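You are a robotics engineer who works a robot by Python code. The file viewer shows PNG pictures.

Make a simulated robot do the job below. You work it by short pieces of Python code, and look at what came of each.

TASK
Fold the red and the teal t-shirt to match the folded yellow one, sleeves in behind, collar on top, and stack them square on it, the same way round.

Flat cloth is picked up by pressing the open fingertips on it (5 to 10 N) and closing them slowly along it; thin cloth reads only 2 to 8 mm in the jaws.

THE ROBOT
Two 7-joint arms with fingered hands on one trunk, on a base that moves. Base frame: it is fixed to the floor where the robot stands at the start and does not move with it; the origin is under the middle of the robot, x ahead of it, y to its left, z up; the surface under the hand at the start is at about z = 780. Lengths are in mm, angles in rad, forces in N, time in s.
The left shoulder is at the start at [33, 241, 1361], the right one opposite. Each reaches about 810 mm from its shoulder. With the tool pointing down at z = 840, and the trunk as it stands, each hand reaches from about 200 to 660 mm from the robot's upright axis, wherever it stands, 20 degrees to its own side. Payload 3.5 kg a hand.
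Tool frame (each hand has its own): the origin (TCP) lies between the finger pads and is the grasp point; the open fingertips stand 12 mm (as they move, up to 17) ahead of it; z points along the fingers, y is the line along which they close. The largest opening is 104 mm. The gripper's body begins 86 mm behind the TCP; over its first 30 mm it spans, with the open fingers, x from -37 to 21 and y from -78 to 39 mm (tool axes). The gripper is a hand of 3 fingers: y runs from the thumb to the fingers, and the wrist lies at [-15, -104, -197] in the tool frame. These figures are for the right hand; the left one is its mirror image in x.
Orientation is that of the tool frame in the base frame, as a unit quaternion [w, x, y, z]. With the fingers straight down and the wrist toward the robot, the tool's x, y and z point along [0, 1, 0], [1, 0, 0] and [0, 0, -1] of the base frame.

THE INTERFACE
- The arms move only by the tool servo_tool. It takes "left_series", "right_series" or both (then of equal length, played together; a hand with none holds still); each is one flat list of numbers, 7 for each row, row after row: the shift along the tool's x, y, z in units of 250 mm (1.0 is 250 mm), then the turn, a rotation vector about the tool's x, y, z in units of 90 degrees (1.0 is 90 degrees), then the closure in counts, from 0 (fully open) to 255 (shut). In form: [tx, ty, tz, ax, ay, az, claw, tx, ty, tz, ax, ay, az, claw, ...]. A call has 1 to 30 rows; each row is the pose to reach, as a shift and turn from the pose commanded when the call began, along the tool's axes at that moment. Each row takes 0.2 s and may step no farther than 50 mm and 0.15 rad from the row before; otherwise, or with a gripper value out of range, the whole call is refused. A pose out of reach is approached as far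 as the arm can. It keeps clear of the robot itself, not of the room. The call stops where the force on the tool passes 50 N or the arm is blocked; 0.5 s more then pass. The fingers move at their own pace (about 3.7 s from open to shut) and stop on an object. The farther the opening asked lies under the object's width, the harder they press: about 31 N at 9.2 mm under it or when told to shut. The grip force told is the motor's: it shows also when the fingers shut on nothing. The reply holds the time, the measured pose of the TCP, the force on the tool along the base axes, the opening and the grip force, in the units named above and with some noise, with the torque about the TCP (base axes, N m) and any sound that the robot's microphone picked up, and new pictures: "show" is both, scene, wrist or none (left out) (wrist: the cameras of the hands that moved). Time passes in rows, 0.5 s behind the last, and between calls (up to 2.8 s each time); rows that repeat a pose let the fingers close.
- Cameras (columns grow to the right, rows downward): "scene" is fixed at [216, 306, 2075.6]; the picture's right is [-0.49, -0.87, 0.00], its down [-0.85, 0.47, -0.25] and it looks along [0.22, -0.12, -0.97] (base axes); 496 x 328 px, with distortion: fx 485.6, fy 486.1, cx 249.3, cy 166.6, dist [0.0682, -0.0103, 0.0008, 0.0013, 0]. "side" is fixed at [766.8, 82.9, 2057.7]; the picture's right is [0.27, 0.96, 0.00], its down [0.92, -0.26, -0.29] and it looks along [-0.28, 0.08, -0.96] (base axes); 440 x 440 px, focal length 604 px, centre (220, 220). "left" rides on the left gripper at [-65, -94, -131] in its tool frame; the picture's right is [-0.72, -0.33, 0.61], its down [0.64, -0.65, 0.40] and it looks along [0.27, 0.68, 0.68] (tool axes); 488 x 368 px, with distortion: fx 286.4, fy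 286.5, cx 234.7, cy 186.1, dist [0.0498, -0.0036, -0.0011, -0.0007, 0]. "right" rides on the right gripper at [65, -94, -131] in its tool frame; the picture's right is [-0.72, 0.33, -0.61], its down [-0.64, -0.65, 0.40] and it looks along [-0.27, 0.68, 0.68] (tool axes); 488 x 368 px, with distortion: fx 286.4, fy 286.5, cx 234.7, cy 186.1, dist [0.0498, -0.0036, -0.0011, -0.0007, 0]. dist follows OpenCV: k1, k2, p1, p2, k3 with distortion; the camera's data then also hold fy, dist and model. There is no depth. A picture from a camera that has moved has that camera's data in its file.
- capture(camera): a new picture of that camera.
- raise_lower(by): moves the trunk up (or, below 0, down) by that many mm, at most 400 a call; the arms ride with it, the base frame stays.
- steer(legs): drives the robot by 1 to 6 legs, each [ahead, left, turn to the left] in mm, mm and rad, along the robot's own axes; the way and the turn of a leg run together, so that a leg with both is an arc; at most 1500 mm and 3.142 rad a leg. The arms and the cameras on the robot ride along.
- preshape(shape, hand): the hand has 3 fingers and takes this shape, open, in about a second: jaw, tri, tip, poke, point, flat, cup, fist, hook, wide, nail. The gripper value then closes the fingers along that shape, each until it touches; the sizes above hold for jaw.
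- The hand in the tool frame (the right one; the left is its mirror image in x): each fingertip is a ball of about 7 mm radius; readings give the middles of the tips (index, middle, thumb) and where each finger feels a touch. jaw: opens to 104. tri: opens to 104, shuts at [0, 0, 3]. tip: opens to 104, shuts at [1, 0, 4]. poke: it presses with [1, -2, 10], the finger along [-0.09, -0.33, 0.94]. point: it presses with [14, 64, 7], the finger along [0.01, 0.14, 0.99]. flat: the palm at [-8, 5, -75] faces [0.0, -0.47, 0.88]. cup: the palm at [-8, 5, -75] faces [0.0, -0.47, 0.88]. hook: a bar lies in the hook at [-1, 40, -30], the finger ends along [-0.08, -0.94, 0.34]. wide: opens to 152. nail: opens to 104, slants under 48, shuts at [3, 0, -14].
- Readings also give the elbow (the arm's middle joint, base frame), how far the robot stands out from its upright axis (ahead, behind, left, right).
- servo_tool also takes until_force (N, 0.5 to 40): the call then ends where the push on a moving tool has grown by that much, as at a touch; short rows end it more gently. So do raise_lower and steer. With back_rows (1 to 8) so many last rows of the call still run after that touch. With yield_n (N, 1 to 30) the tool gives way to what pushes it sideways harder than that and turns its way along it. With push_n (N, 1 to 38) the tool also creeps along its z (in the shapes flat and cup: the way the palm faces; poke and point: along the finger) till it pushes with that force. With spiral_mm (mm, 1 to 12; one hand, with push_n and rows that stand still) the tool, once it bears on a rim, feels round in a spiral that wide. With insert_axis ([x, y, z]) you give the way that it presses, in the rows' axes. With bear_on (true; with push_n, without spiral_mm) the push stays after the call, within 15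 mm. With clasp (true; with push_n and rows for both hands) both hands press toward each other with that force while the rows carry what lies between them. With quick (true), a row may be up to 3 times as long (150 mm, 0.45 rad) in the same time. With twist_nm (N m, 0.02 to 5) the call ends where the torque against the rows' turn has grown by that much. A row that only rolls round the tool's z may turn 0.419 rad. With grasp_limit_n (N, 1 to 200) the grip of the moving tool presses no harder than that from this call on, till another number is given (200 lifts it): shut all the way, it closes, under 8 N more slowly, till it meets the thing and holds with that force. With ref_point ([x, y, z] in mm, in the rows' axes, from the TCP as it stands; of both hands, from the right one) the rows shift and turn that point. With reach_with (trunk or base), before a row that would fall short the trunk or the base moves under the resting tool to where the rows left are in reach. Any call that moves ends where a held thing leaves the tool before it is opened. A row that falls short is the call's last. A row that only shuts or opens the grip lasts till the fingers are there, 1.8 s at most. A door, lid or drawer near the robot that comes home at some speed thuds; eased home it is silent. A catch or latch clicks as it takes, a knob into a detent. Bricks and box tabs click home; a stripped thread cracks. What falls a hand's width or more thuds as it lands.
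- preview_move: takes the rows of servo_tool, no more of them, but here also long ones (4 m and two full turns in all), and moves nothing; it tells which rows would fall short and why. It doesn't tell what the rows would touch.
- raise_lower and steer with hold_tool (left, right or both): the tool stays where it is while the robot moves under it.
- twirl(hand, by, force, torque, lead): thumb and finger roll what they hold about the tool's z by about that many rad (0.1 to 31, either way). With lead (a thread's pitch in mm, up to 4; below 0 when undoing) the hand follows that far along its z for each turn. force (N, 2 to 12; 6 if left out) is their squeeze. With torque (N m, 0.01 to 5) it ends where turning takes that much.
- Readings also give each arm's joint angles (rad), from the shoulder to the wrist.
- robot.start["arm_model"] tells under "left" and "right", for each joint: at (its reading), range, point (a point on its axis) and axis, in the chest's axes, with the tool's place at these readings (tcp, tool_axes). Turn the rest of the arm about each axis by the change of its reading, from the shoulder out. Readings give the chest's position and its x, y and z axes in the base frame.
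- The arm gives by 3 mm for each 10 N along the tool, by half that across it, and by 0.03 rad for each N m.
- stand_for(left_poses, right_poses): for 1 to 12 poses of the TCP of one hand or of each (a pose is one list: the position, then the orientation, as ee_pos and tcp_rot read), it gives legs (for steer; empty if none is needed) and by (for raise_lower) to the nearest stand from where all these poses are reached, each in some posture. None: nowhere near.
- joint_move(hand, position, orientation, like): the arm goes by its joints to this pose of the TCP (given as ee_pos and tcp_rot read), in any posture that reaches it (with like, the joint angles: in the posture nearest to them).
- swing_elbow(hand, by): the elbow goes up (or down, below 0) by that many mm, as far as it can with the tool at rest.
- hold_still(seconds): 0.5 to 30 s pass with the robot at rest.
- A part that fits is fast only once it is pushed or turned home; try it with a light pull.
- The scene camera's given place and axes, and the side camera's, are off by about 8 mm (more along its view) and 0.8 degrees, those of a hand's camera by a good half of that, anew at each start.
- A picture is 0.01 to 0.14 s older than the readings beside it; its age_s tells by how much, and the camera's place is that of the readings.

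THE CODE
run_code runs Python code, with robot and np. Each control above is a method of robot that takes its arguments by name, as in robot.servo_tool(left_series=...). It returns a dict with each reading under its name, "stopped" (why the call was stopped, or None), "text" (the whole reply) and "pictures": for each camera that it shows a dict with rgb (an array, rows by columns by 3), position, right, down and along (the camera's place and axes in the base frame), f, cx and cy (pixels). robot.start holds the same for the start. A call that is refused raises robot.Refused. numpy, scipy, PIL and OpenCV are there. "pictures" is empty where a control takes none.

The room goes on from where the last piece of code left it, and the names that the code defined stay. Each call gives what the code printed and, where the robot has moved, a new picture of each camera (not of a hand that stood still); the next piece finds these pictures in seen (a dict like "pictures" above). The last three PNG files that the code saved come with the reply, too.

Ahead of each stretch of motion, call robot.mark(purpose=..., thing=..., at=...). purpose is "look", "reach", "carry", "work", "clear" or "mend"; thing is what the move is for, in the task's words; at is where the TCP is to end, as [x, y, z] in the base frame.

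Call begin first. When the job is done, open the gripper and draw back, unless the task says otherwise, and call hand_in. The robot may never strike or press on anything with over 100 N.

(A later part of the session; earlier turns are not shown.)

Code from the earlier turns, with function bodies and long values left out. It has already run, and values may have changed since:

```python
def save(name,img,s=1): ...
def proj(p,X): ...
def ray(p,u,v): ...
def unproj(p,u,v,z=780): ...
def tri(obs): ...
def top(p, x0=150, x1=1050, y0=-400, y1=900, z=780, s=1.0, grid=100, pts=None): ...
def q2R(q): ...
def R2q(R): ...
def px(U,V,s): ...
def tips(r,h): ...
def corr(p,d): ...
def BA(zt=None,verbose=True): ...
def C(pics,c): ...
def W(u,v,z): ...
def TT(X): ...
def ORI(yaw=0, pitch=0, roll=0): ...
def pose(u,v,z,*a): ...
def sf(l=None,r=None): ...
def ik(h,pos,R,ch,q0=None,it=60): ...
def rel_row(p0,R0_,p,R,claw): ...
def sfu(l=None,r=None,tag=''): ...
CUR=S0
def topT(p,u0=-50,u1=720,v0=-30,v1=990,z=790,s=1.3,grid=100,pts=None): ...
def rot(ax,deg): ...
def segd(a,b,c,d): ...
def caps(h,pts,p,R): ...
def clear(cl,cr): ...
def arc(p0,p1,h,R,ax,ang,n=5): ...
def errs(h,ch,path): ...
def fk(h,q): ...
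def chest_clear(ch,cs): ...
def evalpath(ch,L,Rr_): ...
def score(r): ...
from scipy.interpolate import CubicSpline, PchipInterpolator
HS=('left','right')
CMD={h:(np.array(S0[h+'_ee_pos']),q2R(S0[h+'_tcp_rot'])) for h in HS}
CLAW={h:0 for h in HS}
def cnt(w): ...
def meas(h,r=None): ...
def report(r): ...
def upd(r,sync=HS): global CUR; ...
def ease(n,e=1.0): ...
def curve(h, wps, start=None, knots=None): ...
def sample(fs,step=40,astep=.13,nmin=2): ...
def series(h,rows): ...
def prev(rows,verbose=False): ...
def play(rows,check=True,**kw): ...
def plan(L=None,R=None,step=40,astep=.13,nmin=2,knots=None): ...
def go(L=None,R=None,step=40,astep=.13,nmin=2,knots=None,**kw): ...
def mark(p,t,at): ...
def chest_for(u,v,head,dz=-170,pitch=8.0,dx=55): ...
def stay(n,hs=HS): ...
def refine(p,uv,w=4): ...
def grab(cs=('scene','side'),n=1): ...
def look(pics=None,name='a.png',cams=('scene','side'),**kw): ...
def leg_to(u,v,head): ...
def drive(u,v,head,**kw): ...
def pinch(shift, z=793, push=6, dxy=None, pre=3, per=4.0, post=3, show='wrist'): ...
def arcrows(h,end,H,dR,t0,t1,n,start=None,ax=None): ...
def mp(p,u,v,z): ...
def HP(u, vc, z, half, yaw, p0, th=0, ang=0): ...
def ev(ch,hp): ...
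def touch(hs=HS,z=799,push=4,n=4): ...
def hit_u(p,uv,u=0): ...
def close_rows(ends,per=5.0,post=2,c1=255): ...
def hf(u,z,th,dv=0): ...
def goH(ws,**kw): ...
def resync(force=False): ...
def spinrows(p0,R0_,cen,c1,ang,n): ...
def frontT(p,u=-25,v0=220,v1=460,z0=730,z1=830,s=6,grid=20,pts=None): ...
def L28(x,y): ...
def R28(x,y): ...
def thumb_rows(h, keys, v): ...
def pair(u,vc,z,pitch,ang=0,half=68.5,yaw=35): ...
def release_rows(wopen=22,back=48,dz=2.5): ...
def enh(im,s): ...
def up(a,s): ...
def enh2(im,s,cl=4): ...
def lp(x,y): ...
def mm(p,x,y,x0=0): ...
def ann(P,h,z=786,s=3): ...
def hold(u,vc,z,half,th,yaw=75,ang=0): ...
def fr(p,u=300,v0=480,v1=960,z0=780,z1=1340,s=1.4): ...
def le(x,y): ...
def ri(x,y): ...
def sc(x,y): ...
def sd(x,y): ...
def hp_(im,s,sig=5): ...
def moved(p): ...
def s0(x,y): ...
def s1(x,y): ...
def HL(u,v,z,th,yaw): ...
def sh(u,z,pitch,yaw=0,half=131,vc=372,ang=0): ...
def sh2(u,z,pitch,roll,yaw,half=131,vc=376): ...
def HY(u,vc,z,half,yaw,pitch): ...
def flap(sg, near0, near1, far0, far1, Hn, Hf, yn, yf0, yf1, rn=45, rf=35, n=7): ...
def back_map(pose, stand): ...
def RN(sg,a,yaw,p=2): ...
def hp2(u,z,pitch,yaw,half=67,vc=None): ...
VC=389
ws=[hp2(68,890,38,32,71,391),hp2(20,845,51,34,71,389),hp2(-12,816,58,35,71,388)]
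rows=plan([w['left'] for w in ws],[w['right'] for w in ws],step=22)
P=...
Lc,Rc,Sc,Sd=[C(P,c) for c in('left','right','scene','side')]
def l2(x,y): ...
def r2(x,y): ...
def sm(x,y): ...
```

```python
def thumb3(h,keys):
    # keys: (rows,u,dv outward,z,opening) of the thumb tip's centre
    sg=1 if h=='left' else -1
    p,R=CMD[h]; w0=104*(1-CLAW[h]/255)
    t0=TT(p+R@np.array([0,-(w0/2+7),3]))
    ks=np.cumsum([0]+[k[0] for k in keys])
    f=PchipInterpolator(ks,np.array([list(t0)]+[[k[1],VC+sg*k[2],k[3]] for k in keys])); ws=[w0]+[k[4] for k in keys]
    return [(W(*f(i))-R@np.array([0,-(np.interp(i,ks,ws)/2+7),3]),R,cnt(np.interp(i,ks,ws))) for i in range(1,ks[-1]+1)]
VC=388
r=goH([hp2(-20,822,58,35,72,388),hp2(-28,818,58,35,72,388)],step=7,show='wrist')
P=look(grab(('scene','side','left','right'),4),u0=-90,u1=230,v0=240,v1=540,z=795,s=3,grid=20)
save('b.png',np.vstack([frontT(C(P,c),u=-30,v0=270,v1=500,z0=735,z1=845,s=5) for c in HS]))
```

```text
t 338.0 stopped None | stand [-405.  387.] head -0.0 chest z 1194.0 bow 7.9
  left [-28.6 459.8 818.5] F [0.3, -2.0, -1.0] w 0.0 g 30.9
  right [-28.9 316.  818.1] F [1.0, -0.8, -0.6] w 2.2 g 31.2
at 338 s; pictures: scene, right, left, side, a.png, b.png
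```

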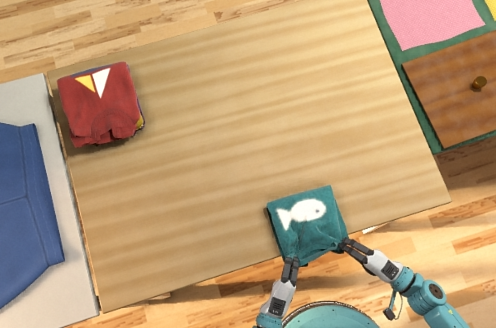

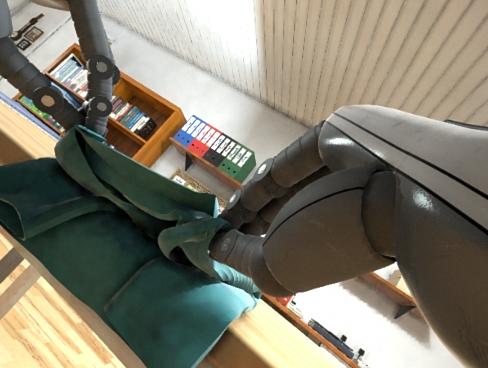

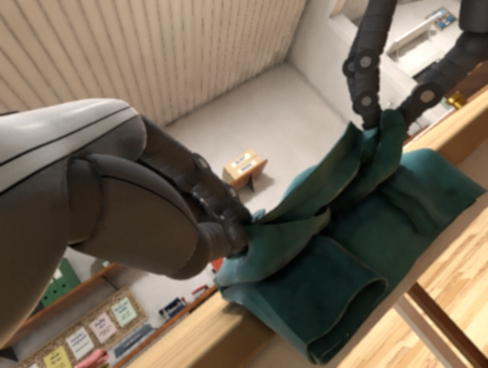

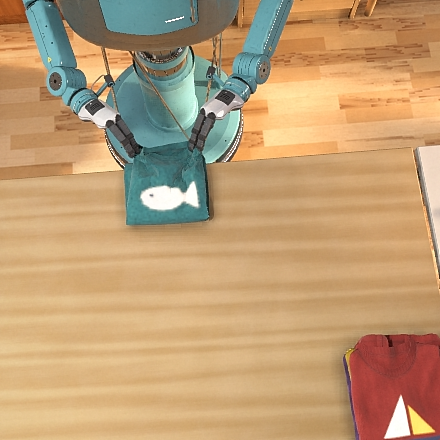

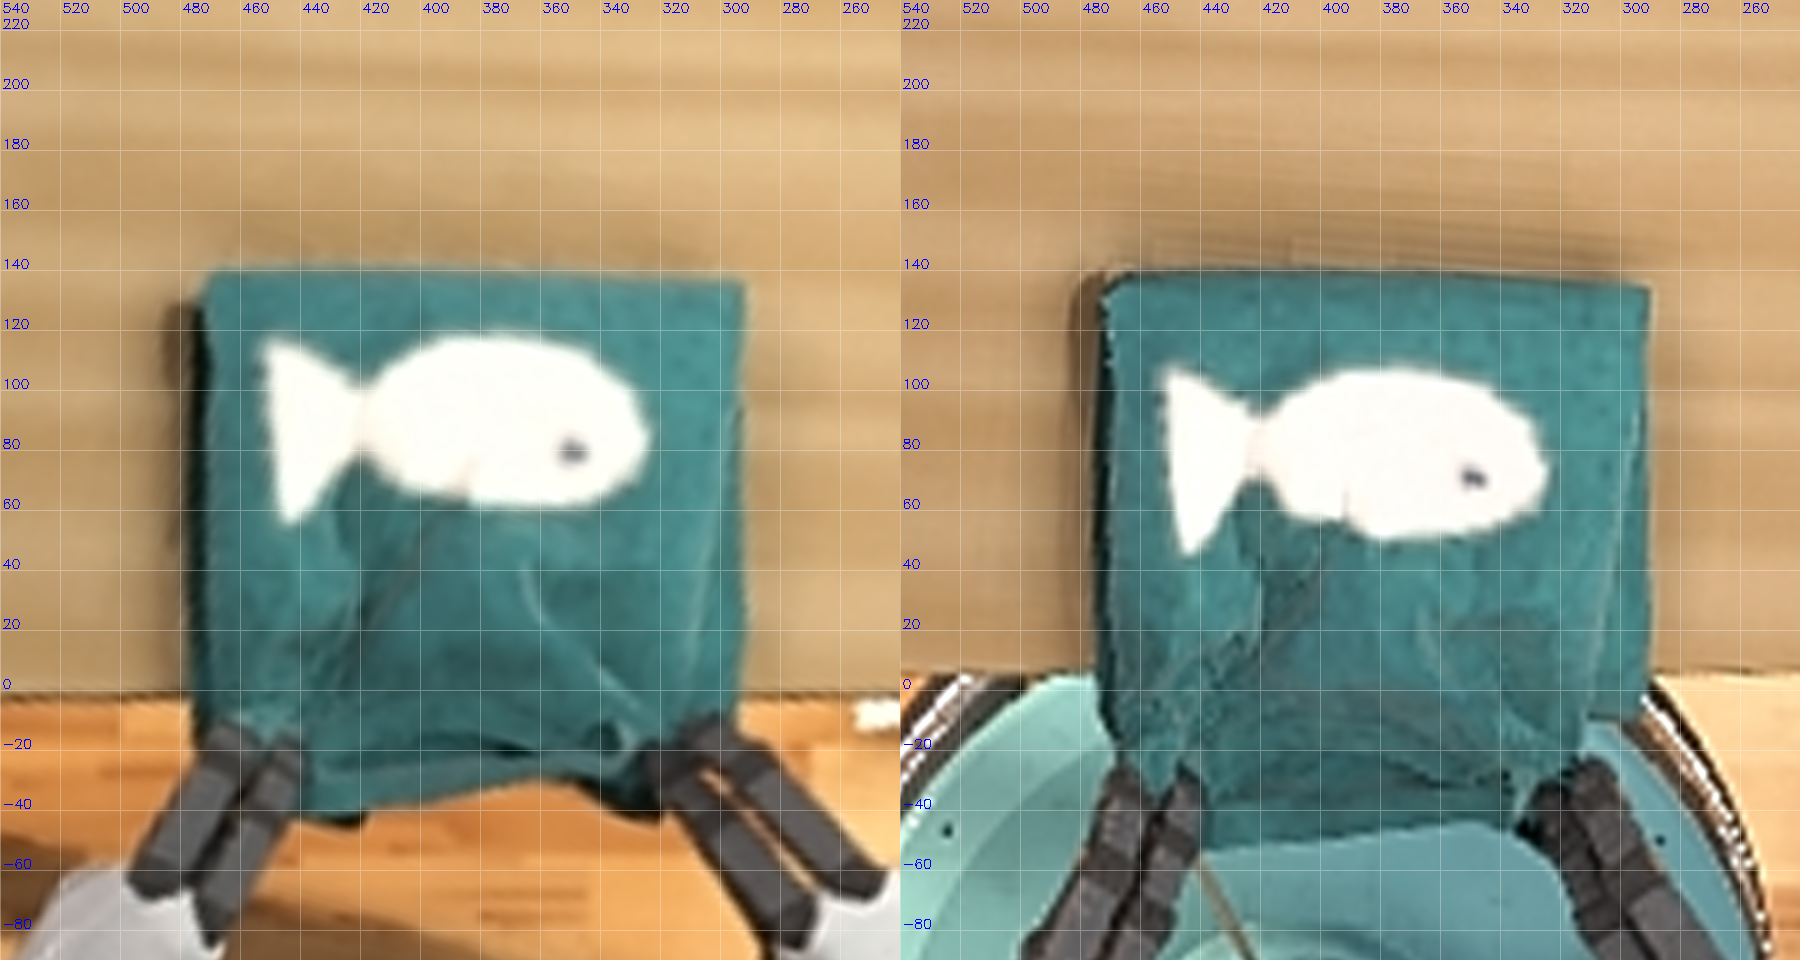

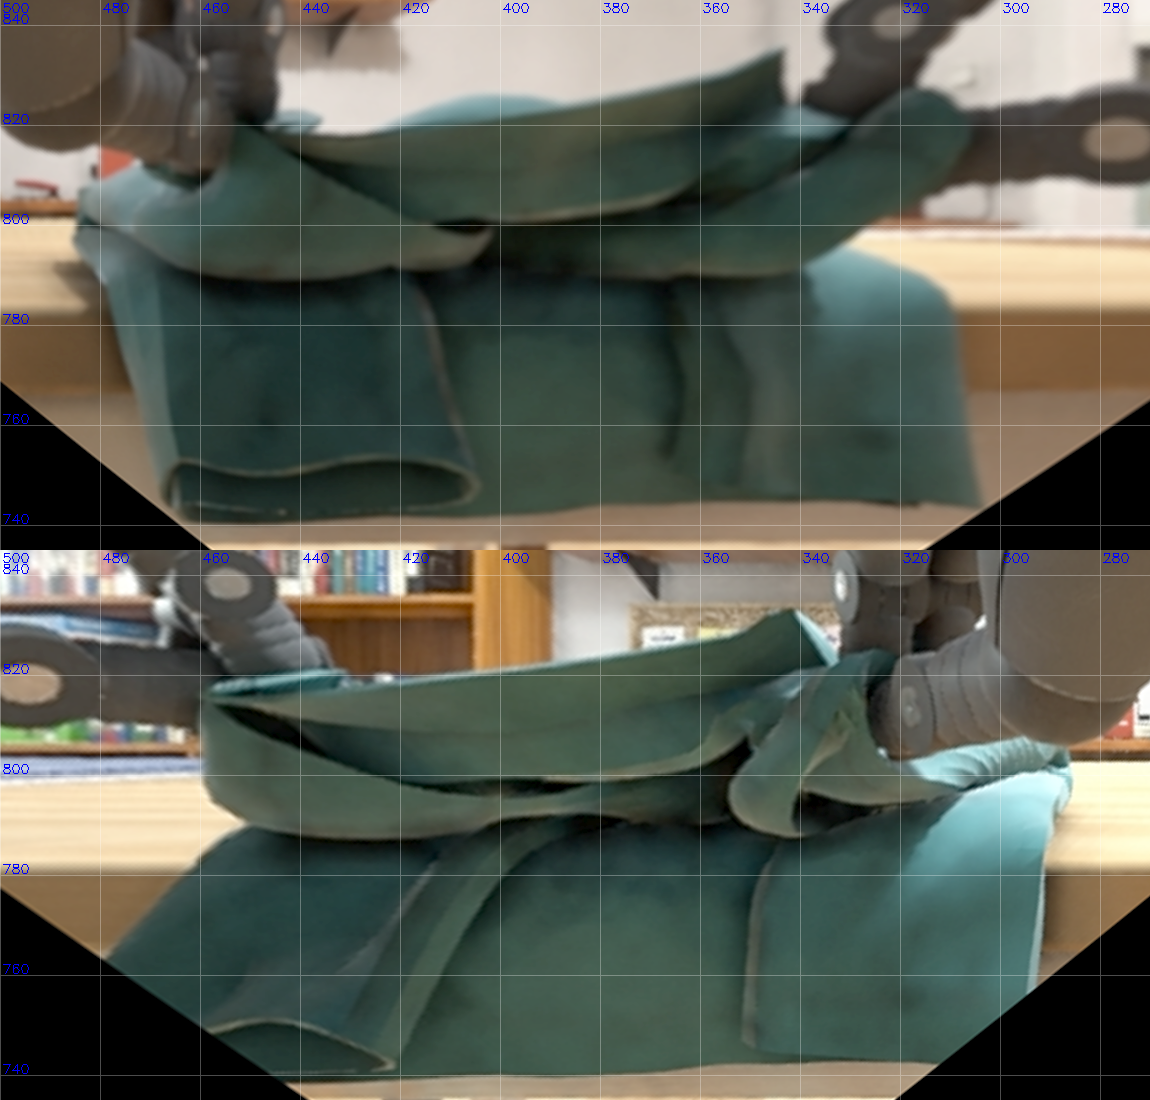

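```python
def thumb4(h,keys,p0):
    # keys: (rows,u,dv outward,z,opening,pitch) of the thumb tip's centre
    sg=1 if h=='left' else -1
    p,R=CMD[h]; w0=104*(1-CLAW[h]/255)
    t0=TT(p+R@np.array([0,-(w0/2+7),3]))
    ks=np.cumsum([0]+[k[0] for k in keys])
    f=PchipInterpolator(ks,np.array([list(t0)+[p0]]+[[k[1],VC+sg*k[2],k[3],k[5]] for k in keys])); ws=[w0]+[k[4] for k in keys]
    out=[]
    for i in range(1,ks[-1]+1):
        x=f(i); w=np.interp(i,ks,ws); R=ORI(-sg*35,x[3]); out.append((W(*x[:3])-R@np.array([0,-(w/2+7),3]),R,cnt(w)))
    return out
K1=[(4,-37,75,811,22,58),(4,-52,92,807,44,59),(4,-70,94,775,66,61),(4,-66,82,731,88,64),(3,-42,70,721,104,65)]
rows={'right':thumb4('right',K1,58)}
if prev(rows,True):
    mark('reach','teal t-shirt, all layers at the right corner',W(-22,320,790))
    r=play(rows,check=False,show='wrist')
    P=look(grab(('scene','side','left','right'),4),u0=-90,u1=230,v0=240,v1=540,z=795,s=3,grid=20)
    save('b.png',np.vstack([frontT(C(P,c),u=-30,v0=270,v1=500,z0=705,z1=845,s=4.5) for c in HS]))
    print([TT(t).round() for t in tips(CUR,'right')])
```

```text
PREVIEW every row is in reach
right fingertips at the last pose, as now bent (base frame): [[208.0, 63.0, 783.0], [212.0, 48.0, 781.0], [200.0, 56.0, 771.0]]
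t 342.4 stopped None | stand [-405.  387.] head -0.0 chest z 1193.8 bow 7.9
  left [-28.7 459.8 818.3] F [-0.3, -2.2, -1.1] w 0.0 g 31.1
  right [-24.6 330.9 776.5] F [0.4, -0.7, -0.3] w 96.5 g 0.0
[array([ -6., 353., 827.]), array([  5., 339., 828.]), array([-43., 318., 722.])]
at 343 s; pictures: scene, right, side, a.png, b.png
```

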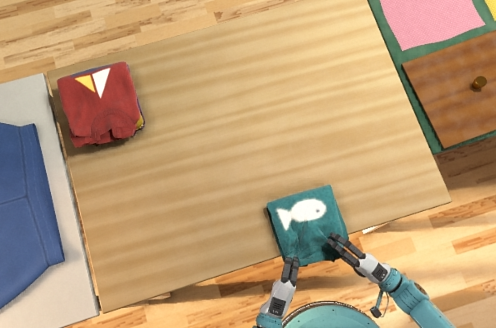

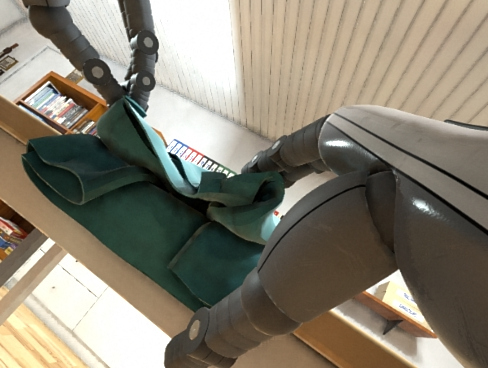

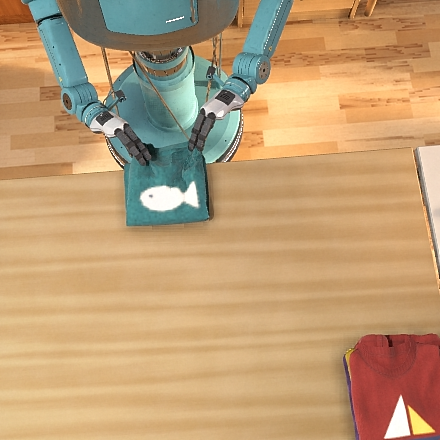

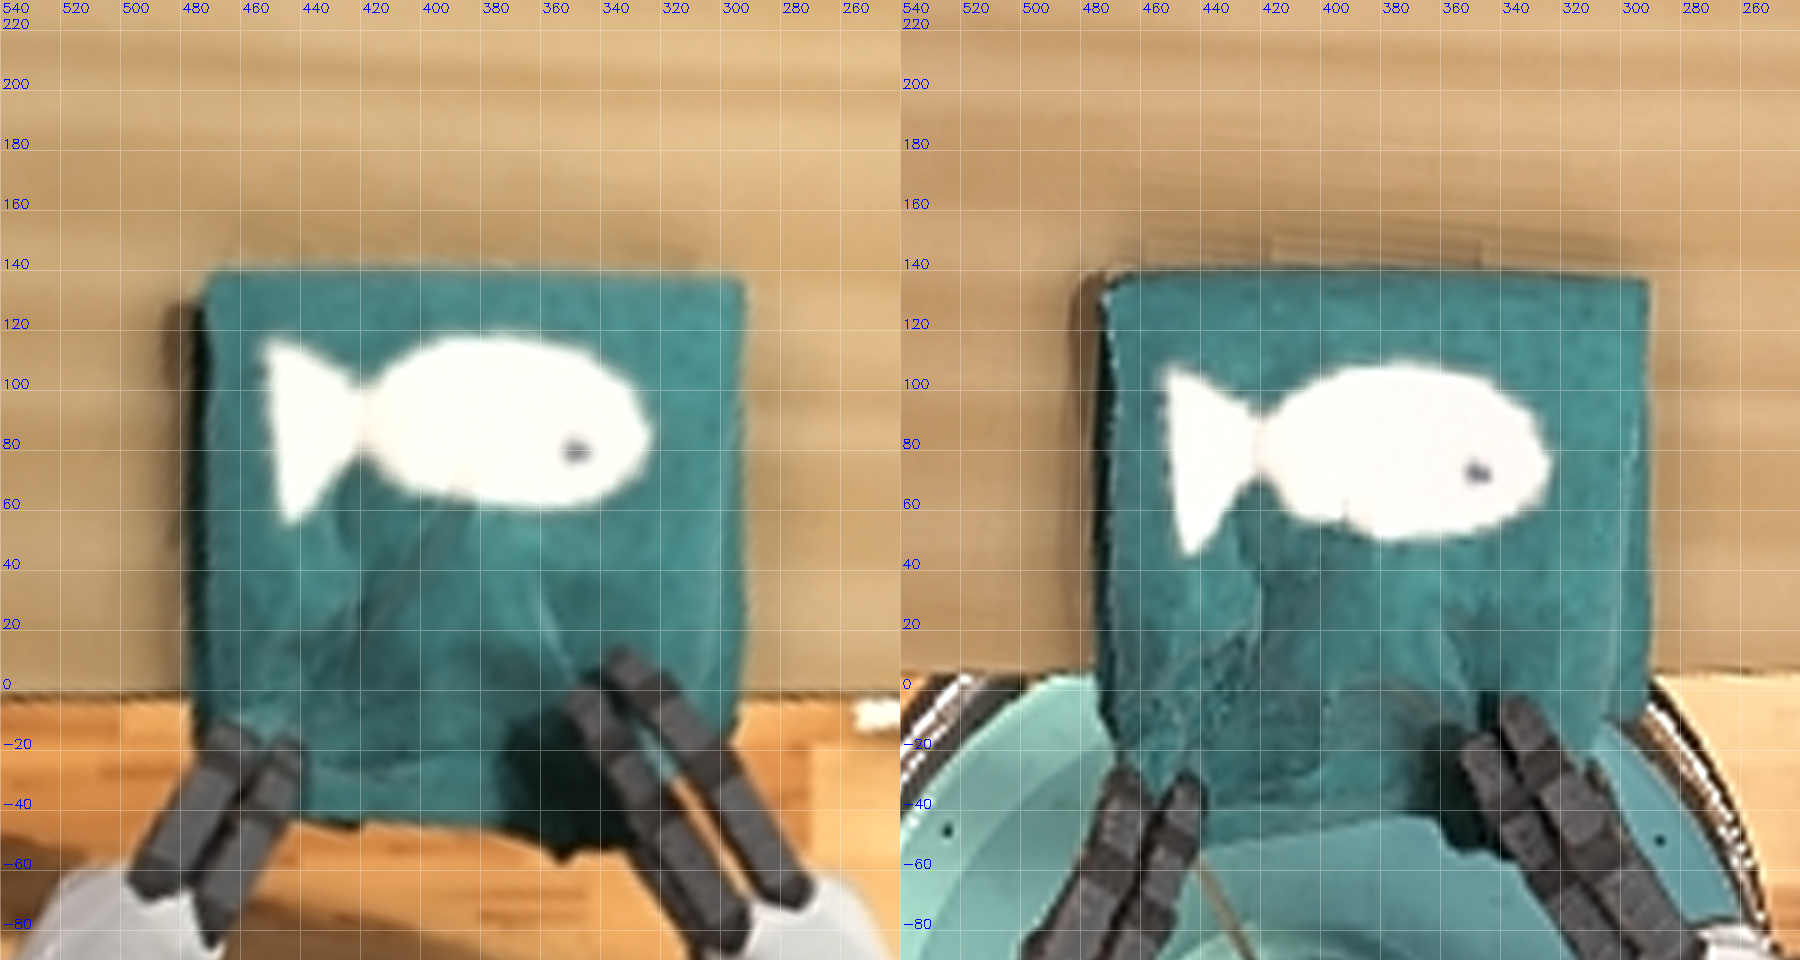

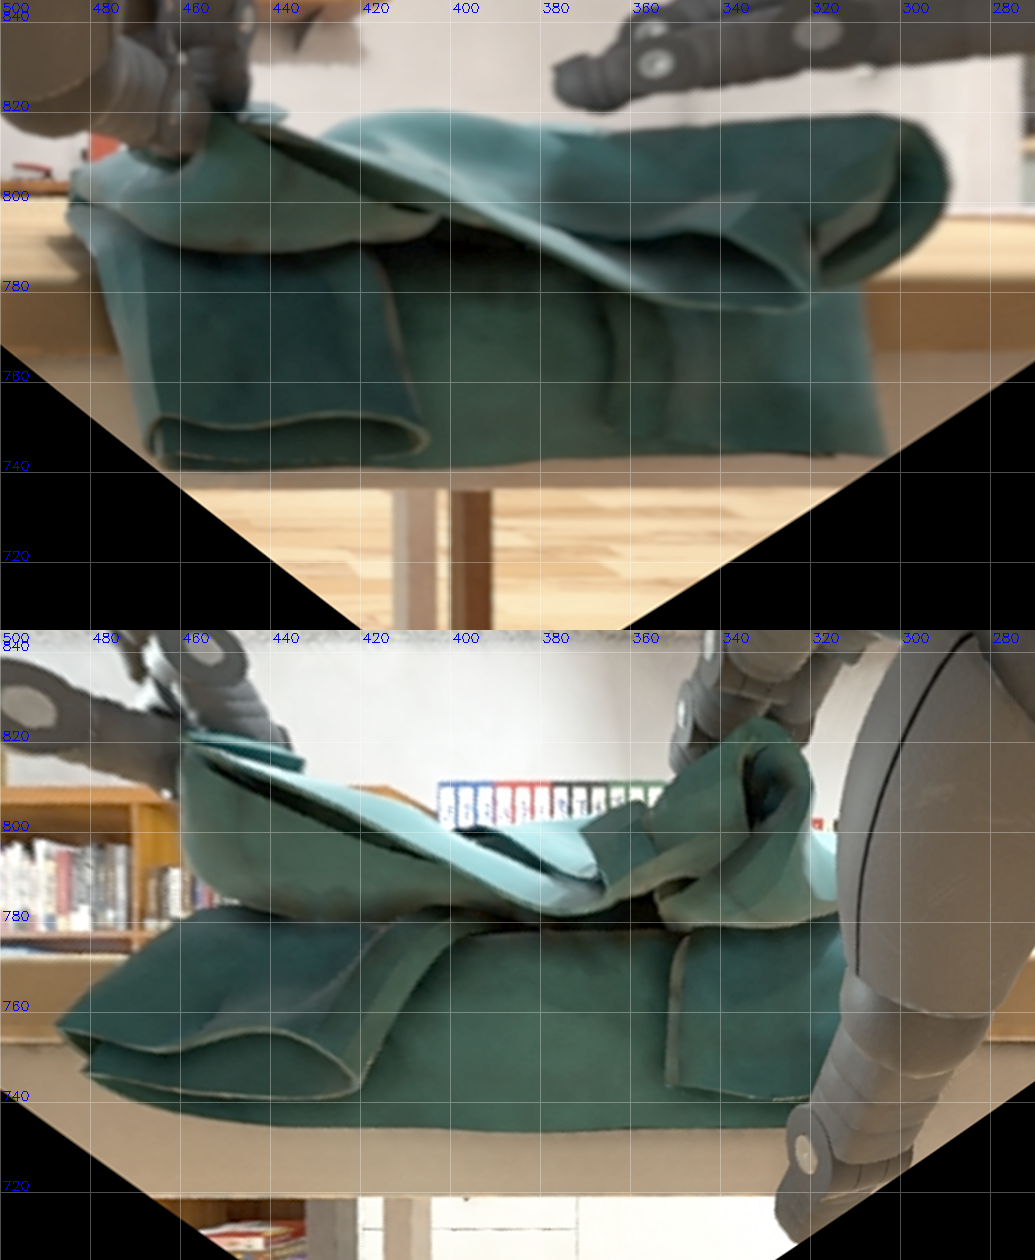

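```python
K2=[(3,-12,64,718,104,67),(2,12,62,722,104,68),(3,9,62,740,96,67),(3,-8,62,749,82,65),(3,-17,62,759,66,62),(6,-22,62,775,33,60),(6,-22,62,785,0,60)]
rw=thumb4('right',K2,65); rw+= [rw[-1]]*2
rows={'right':rw}; print(len(rw))
if prev(rows,True):
    r=play(rows,check=False,show='wrist')
    P=look(grab(('scene','side','left','right'),4),u0=-90,u1=230,v0=240,v1=540,z=795,s=3,grid=20)
    save('b.png',np.vstack([frontT(C(P,c),u=-30,v0=270,v1=500,z0=705,z1=845,s=4.5) for c in HS]))
    print([TT(t).round() for t in tips(CUR,'right')])
```

```text
28
PREVIEW every row is in reach
right fingertips at the last pose, as now bent (base frame): [[230.0, 69.0, 842.0], [239.0, 53.0, 842.0], [179.0, 38.0, 741.0]]
t 351.7 stopped None | stand [-405.  387.] head -0.0 chest z 1193.8 bow 7.9
  left [-28.8 459.8 818.3] F [-0.8, -2.1, -1.3] w 0.0 g 30.5
  right [-22.3 326.6 793.6] F [0.2, -0.2, 2.1] w 2.9 g 31.0
   > left_mean force: [-0.66, -1.98, -1.26]
   > right_mean force: [0.98, -0.15, 1.77]
[array([-20., 335., 797.]), array([-12., 325., 797.]), array([-26., 326., 782.])]
at 352 s; pictures: scene, right, side, a.png, b.png
```

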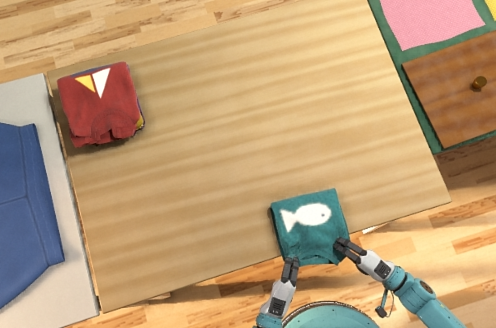

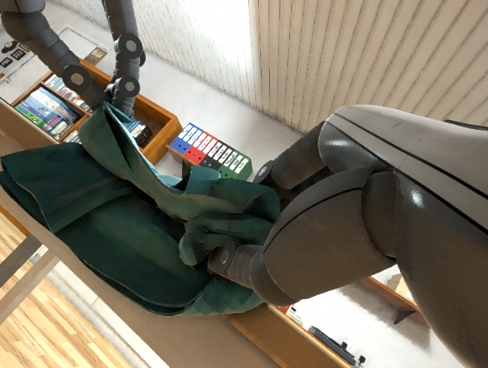

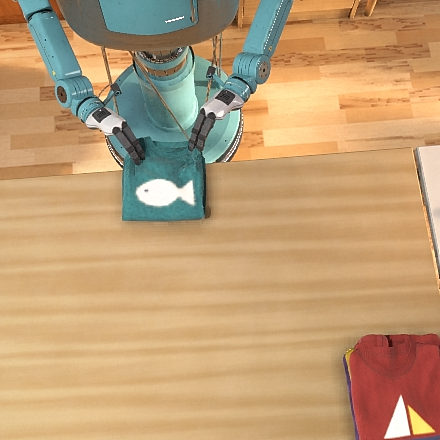

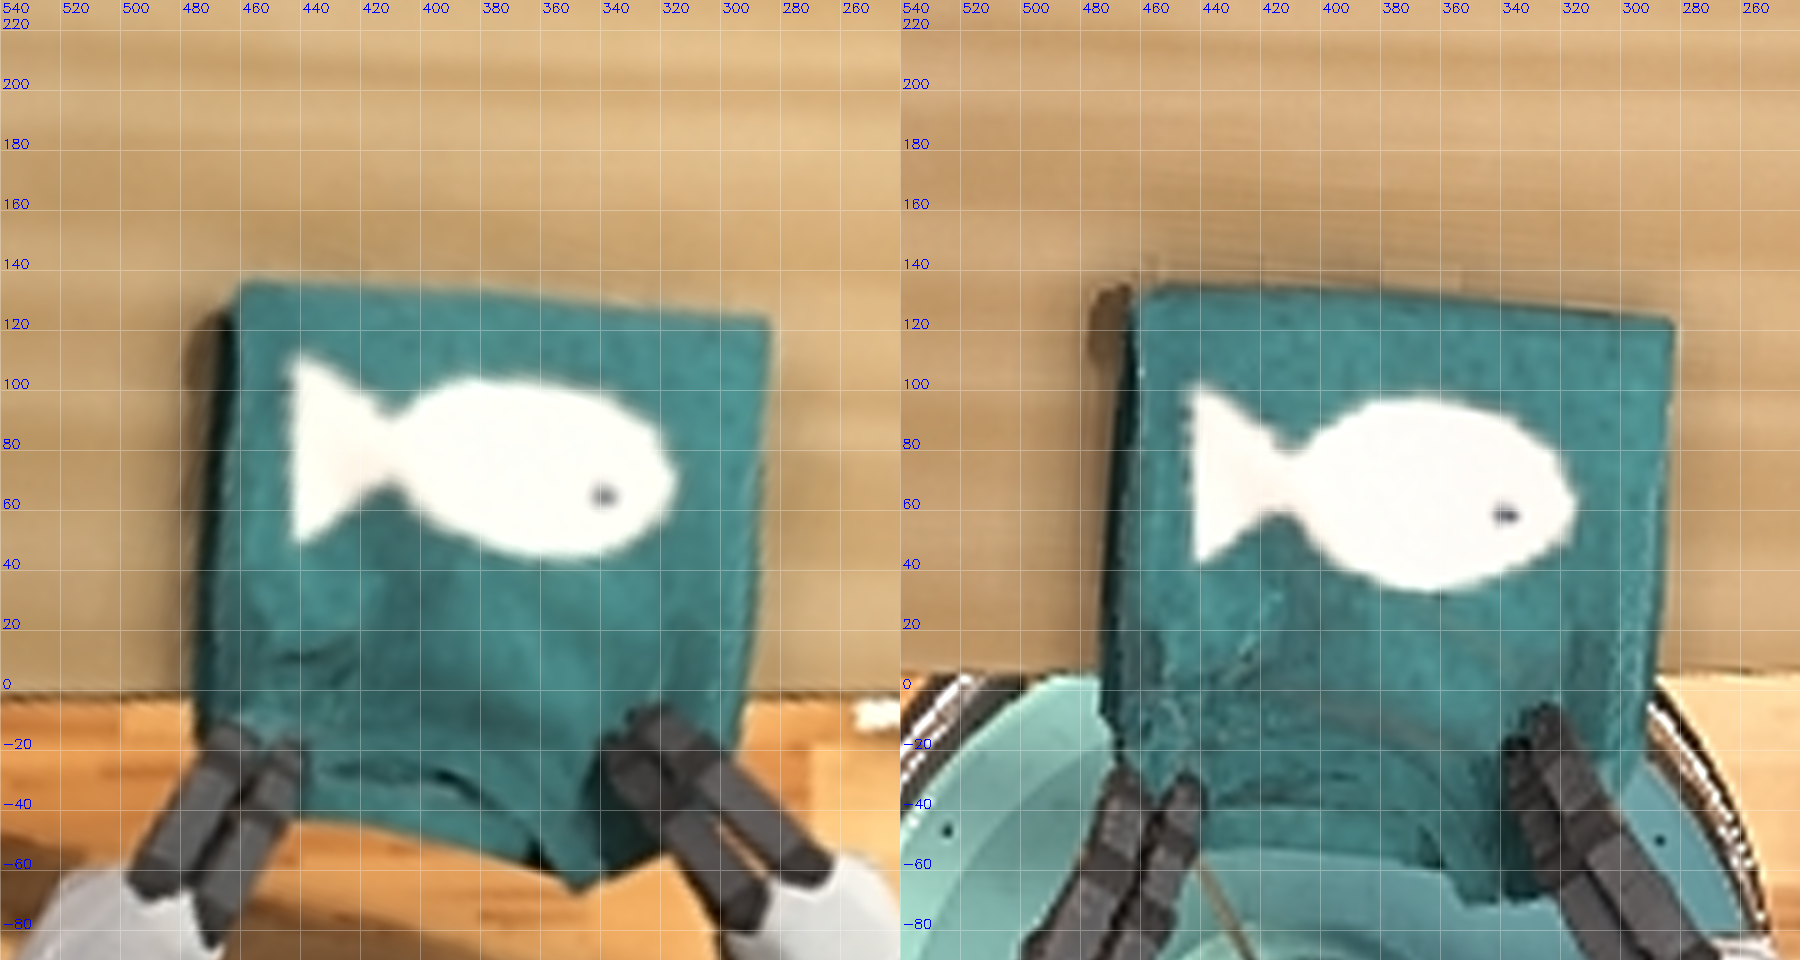

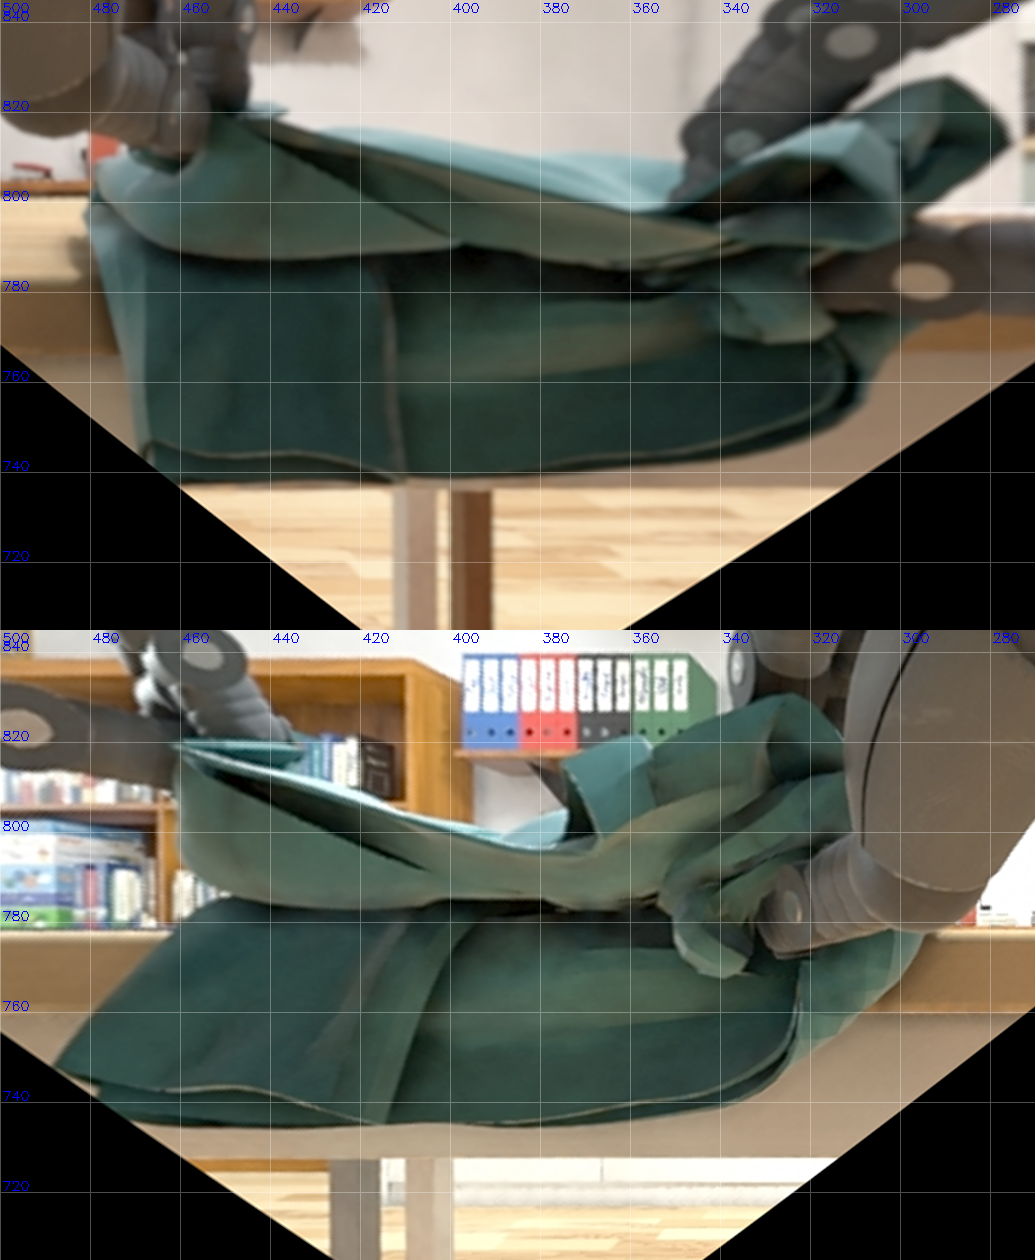

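```python
P=grab(('left','right'),16)
def gam(im,g=.55): return (255*(im/255.)**g).astype(np.uint8)
save('a.png',enh(gam(P['right']['rgb'][140:350,90:320]),6))
save('b.png',enh(gam(P['left']['rgb'][110:330,280:488]),6))
```

```text
at 353 s; pictures: a.png, b.png
```

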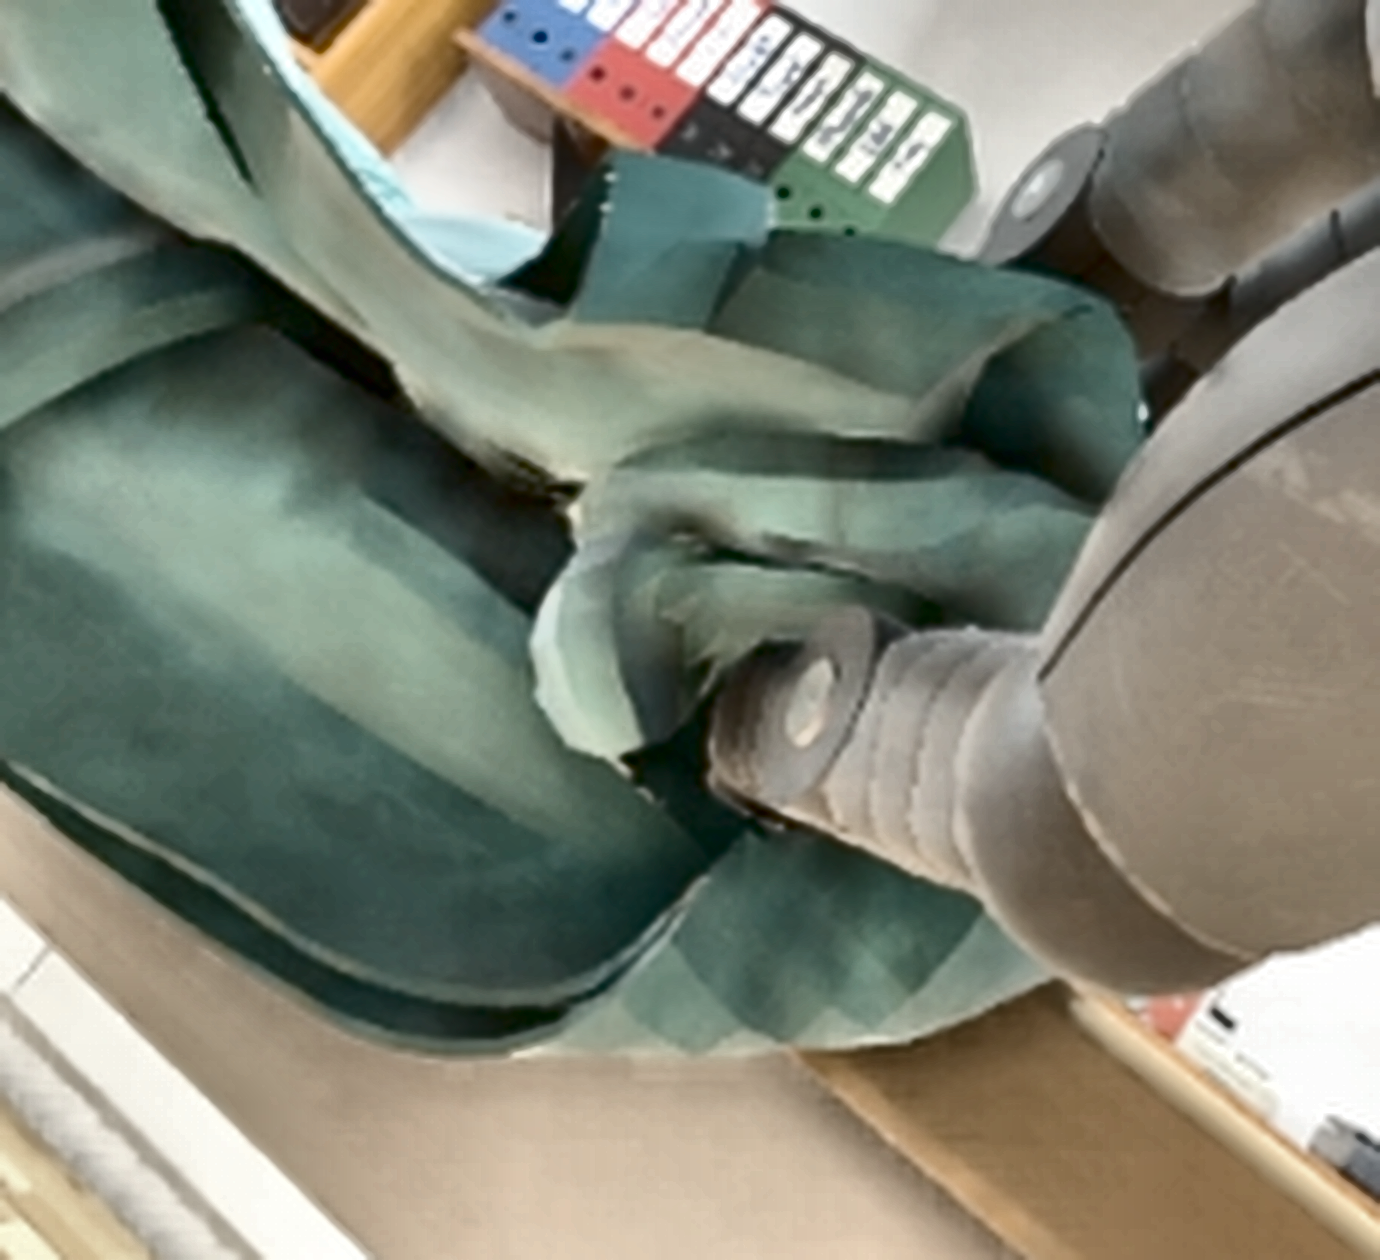

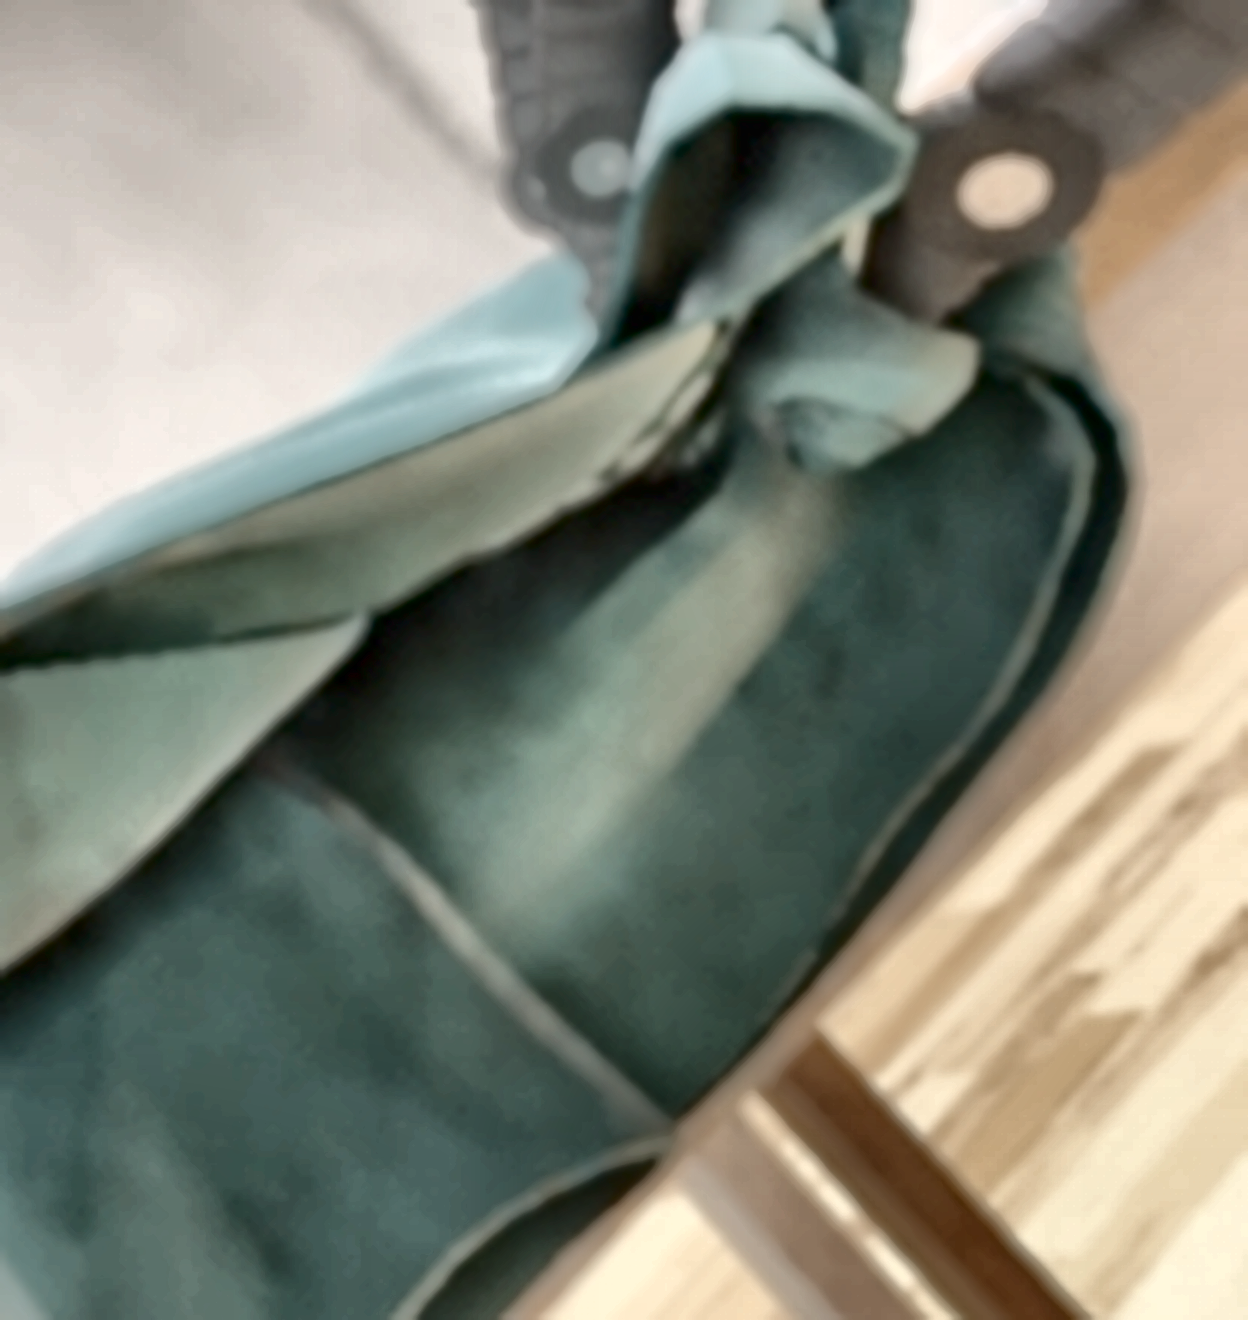

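```python
mark('mend','teal t-shirt, bunched hem corner',W(-15,340,772))
K=[(4,-34,63,779,20,60),(5,-46,66,762,50,61),(5,-50,68,735,80,62),(5,-42,64,717,104,63)]
rows={'right':thumb4('right',K,60)}
if prev(rows,True):
    r=play(rows,check=False,show='wrist')
    P=look(grab(('scene','side','left','right'),4),u0=-90,u1=230,v0=240,v1=540,z=795,s=3,grid=20)
    save('b.png',np.vstack([frontT(C(P,c),u=-20,v0=270,v1=500,z0=705,z1=845,s=4.5) for c in HS]))
    print([TT(t).round() for t in tips(CUR,'right')])
```

```text
PREVIEW every row is in reach
right fingertips at the last pose, as now bent (base frame): [[208.0, 67.0, 775.0], [218.0, 53.0, 774.0], [203.0, 58.0, 759.0]]
t 357.4 stopped None | stand [-405.  387.] head -0.0 chest z 1193.8 bow 7.9
  left [-28.7 459.8 818.3] F [-0.8, -1.3, -1.4] w 0.0 g 30.6
  right [-22.9 338.2 770.6] F [0.1, -0.9, -0.3] w 96.5 g 0.0
[array([ -2., 361., 822.]), array([  8., 345., 821.]), array([-44., 323., 717.])]
at 358 s; pictures: scene, right, side, a.png, b.png
```

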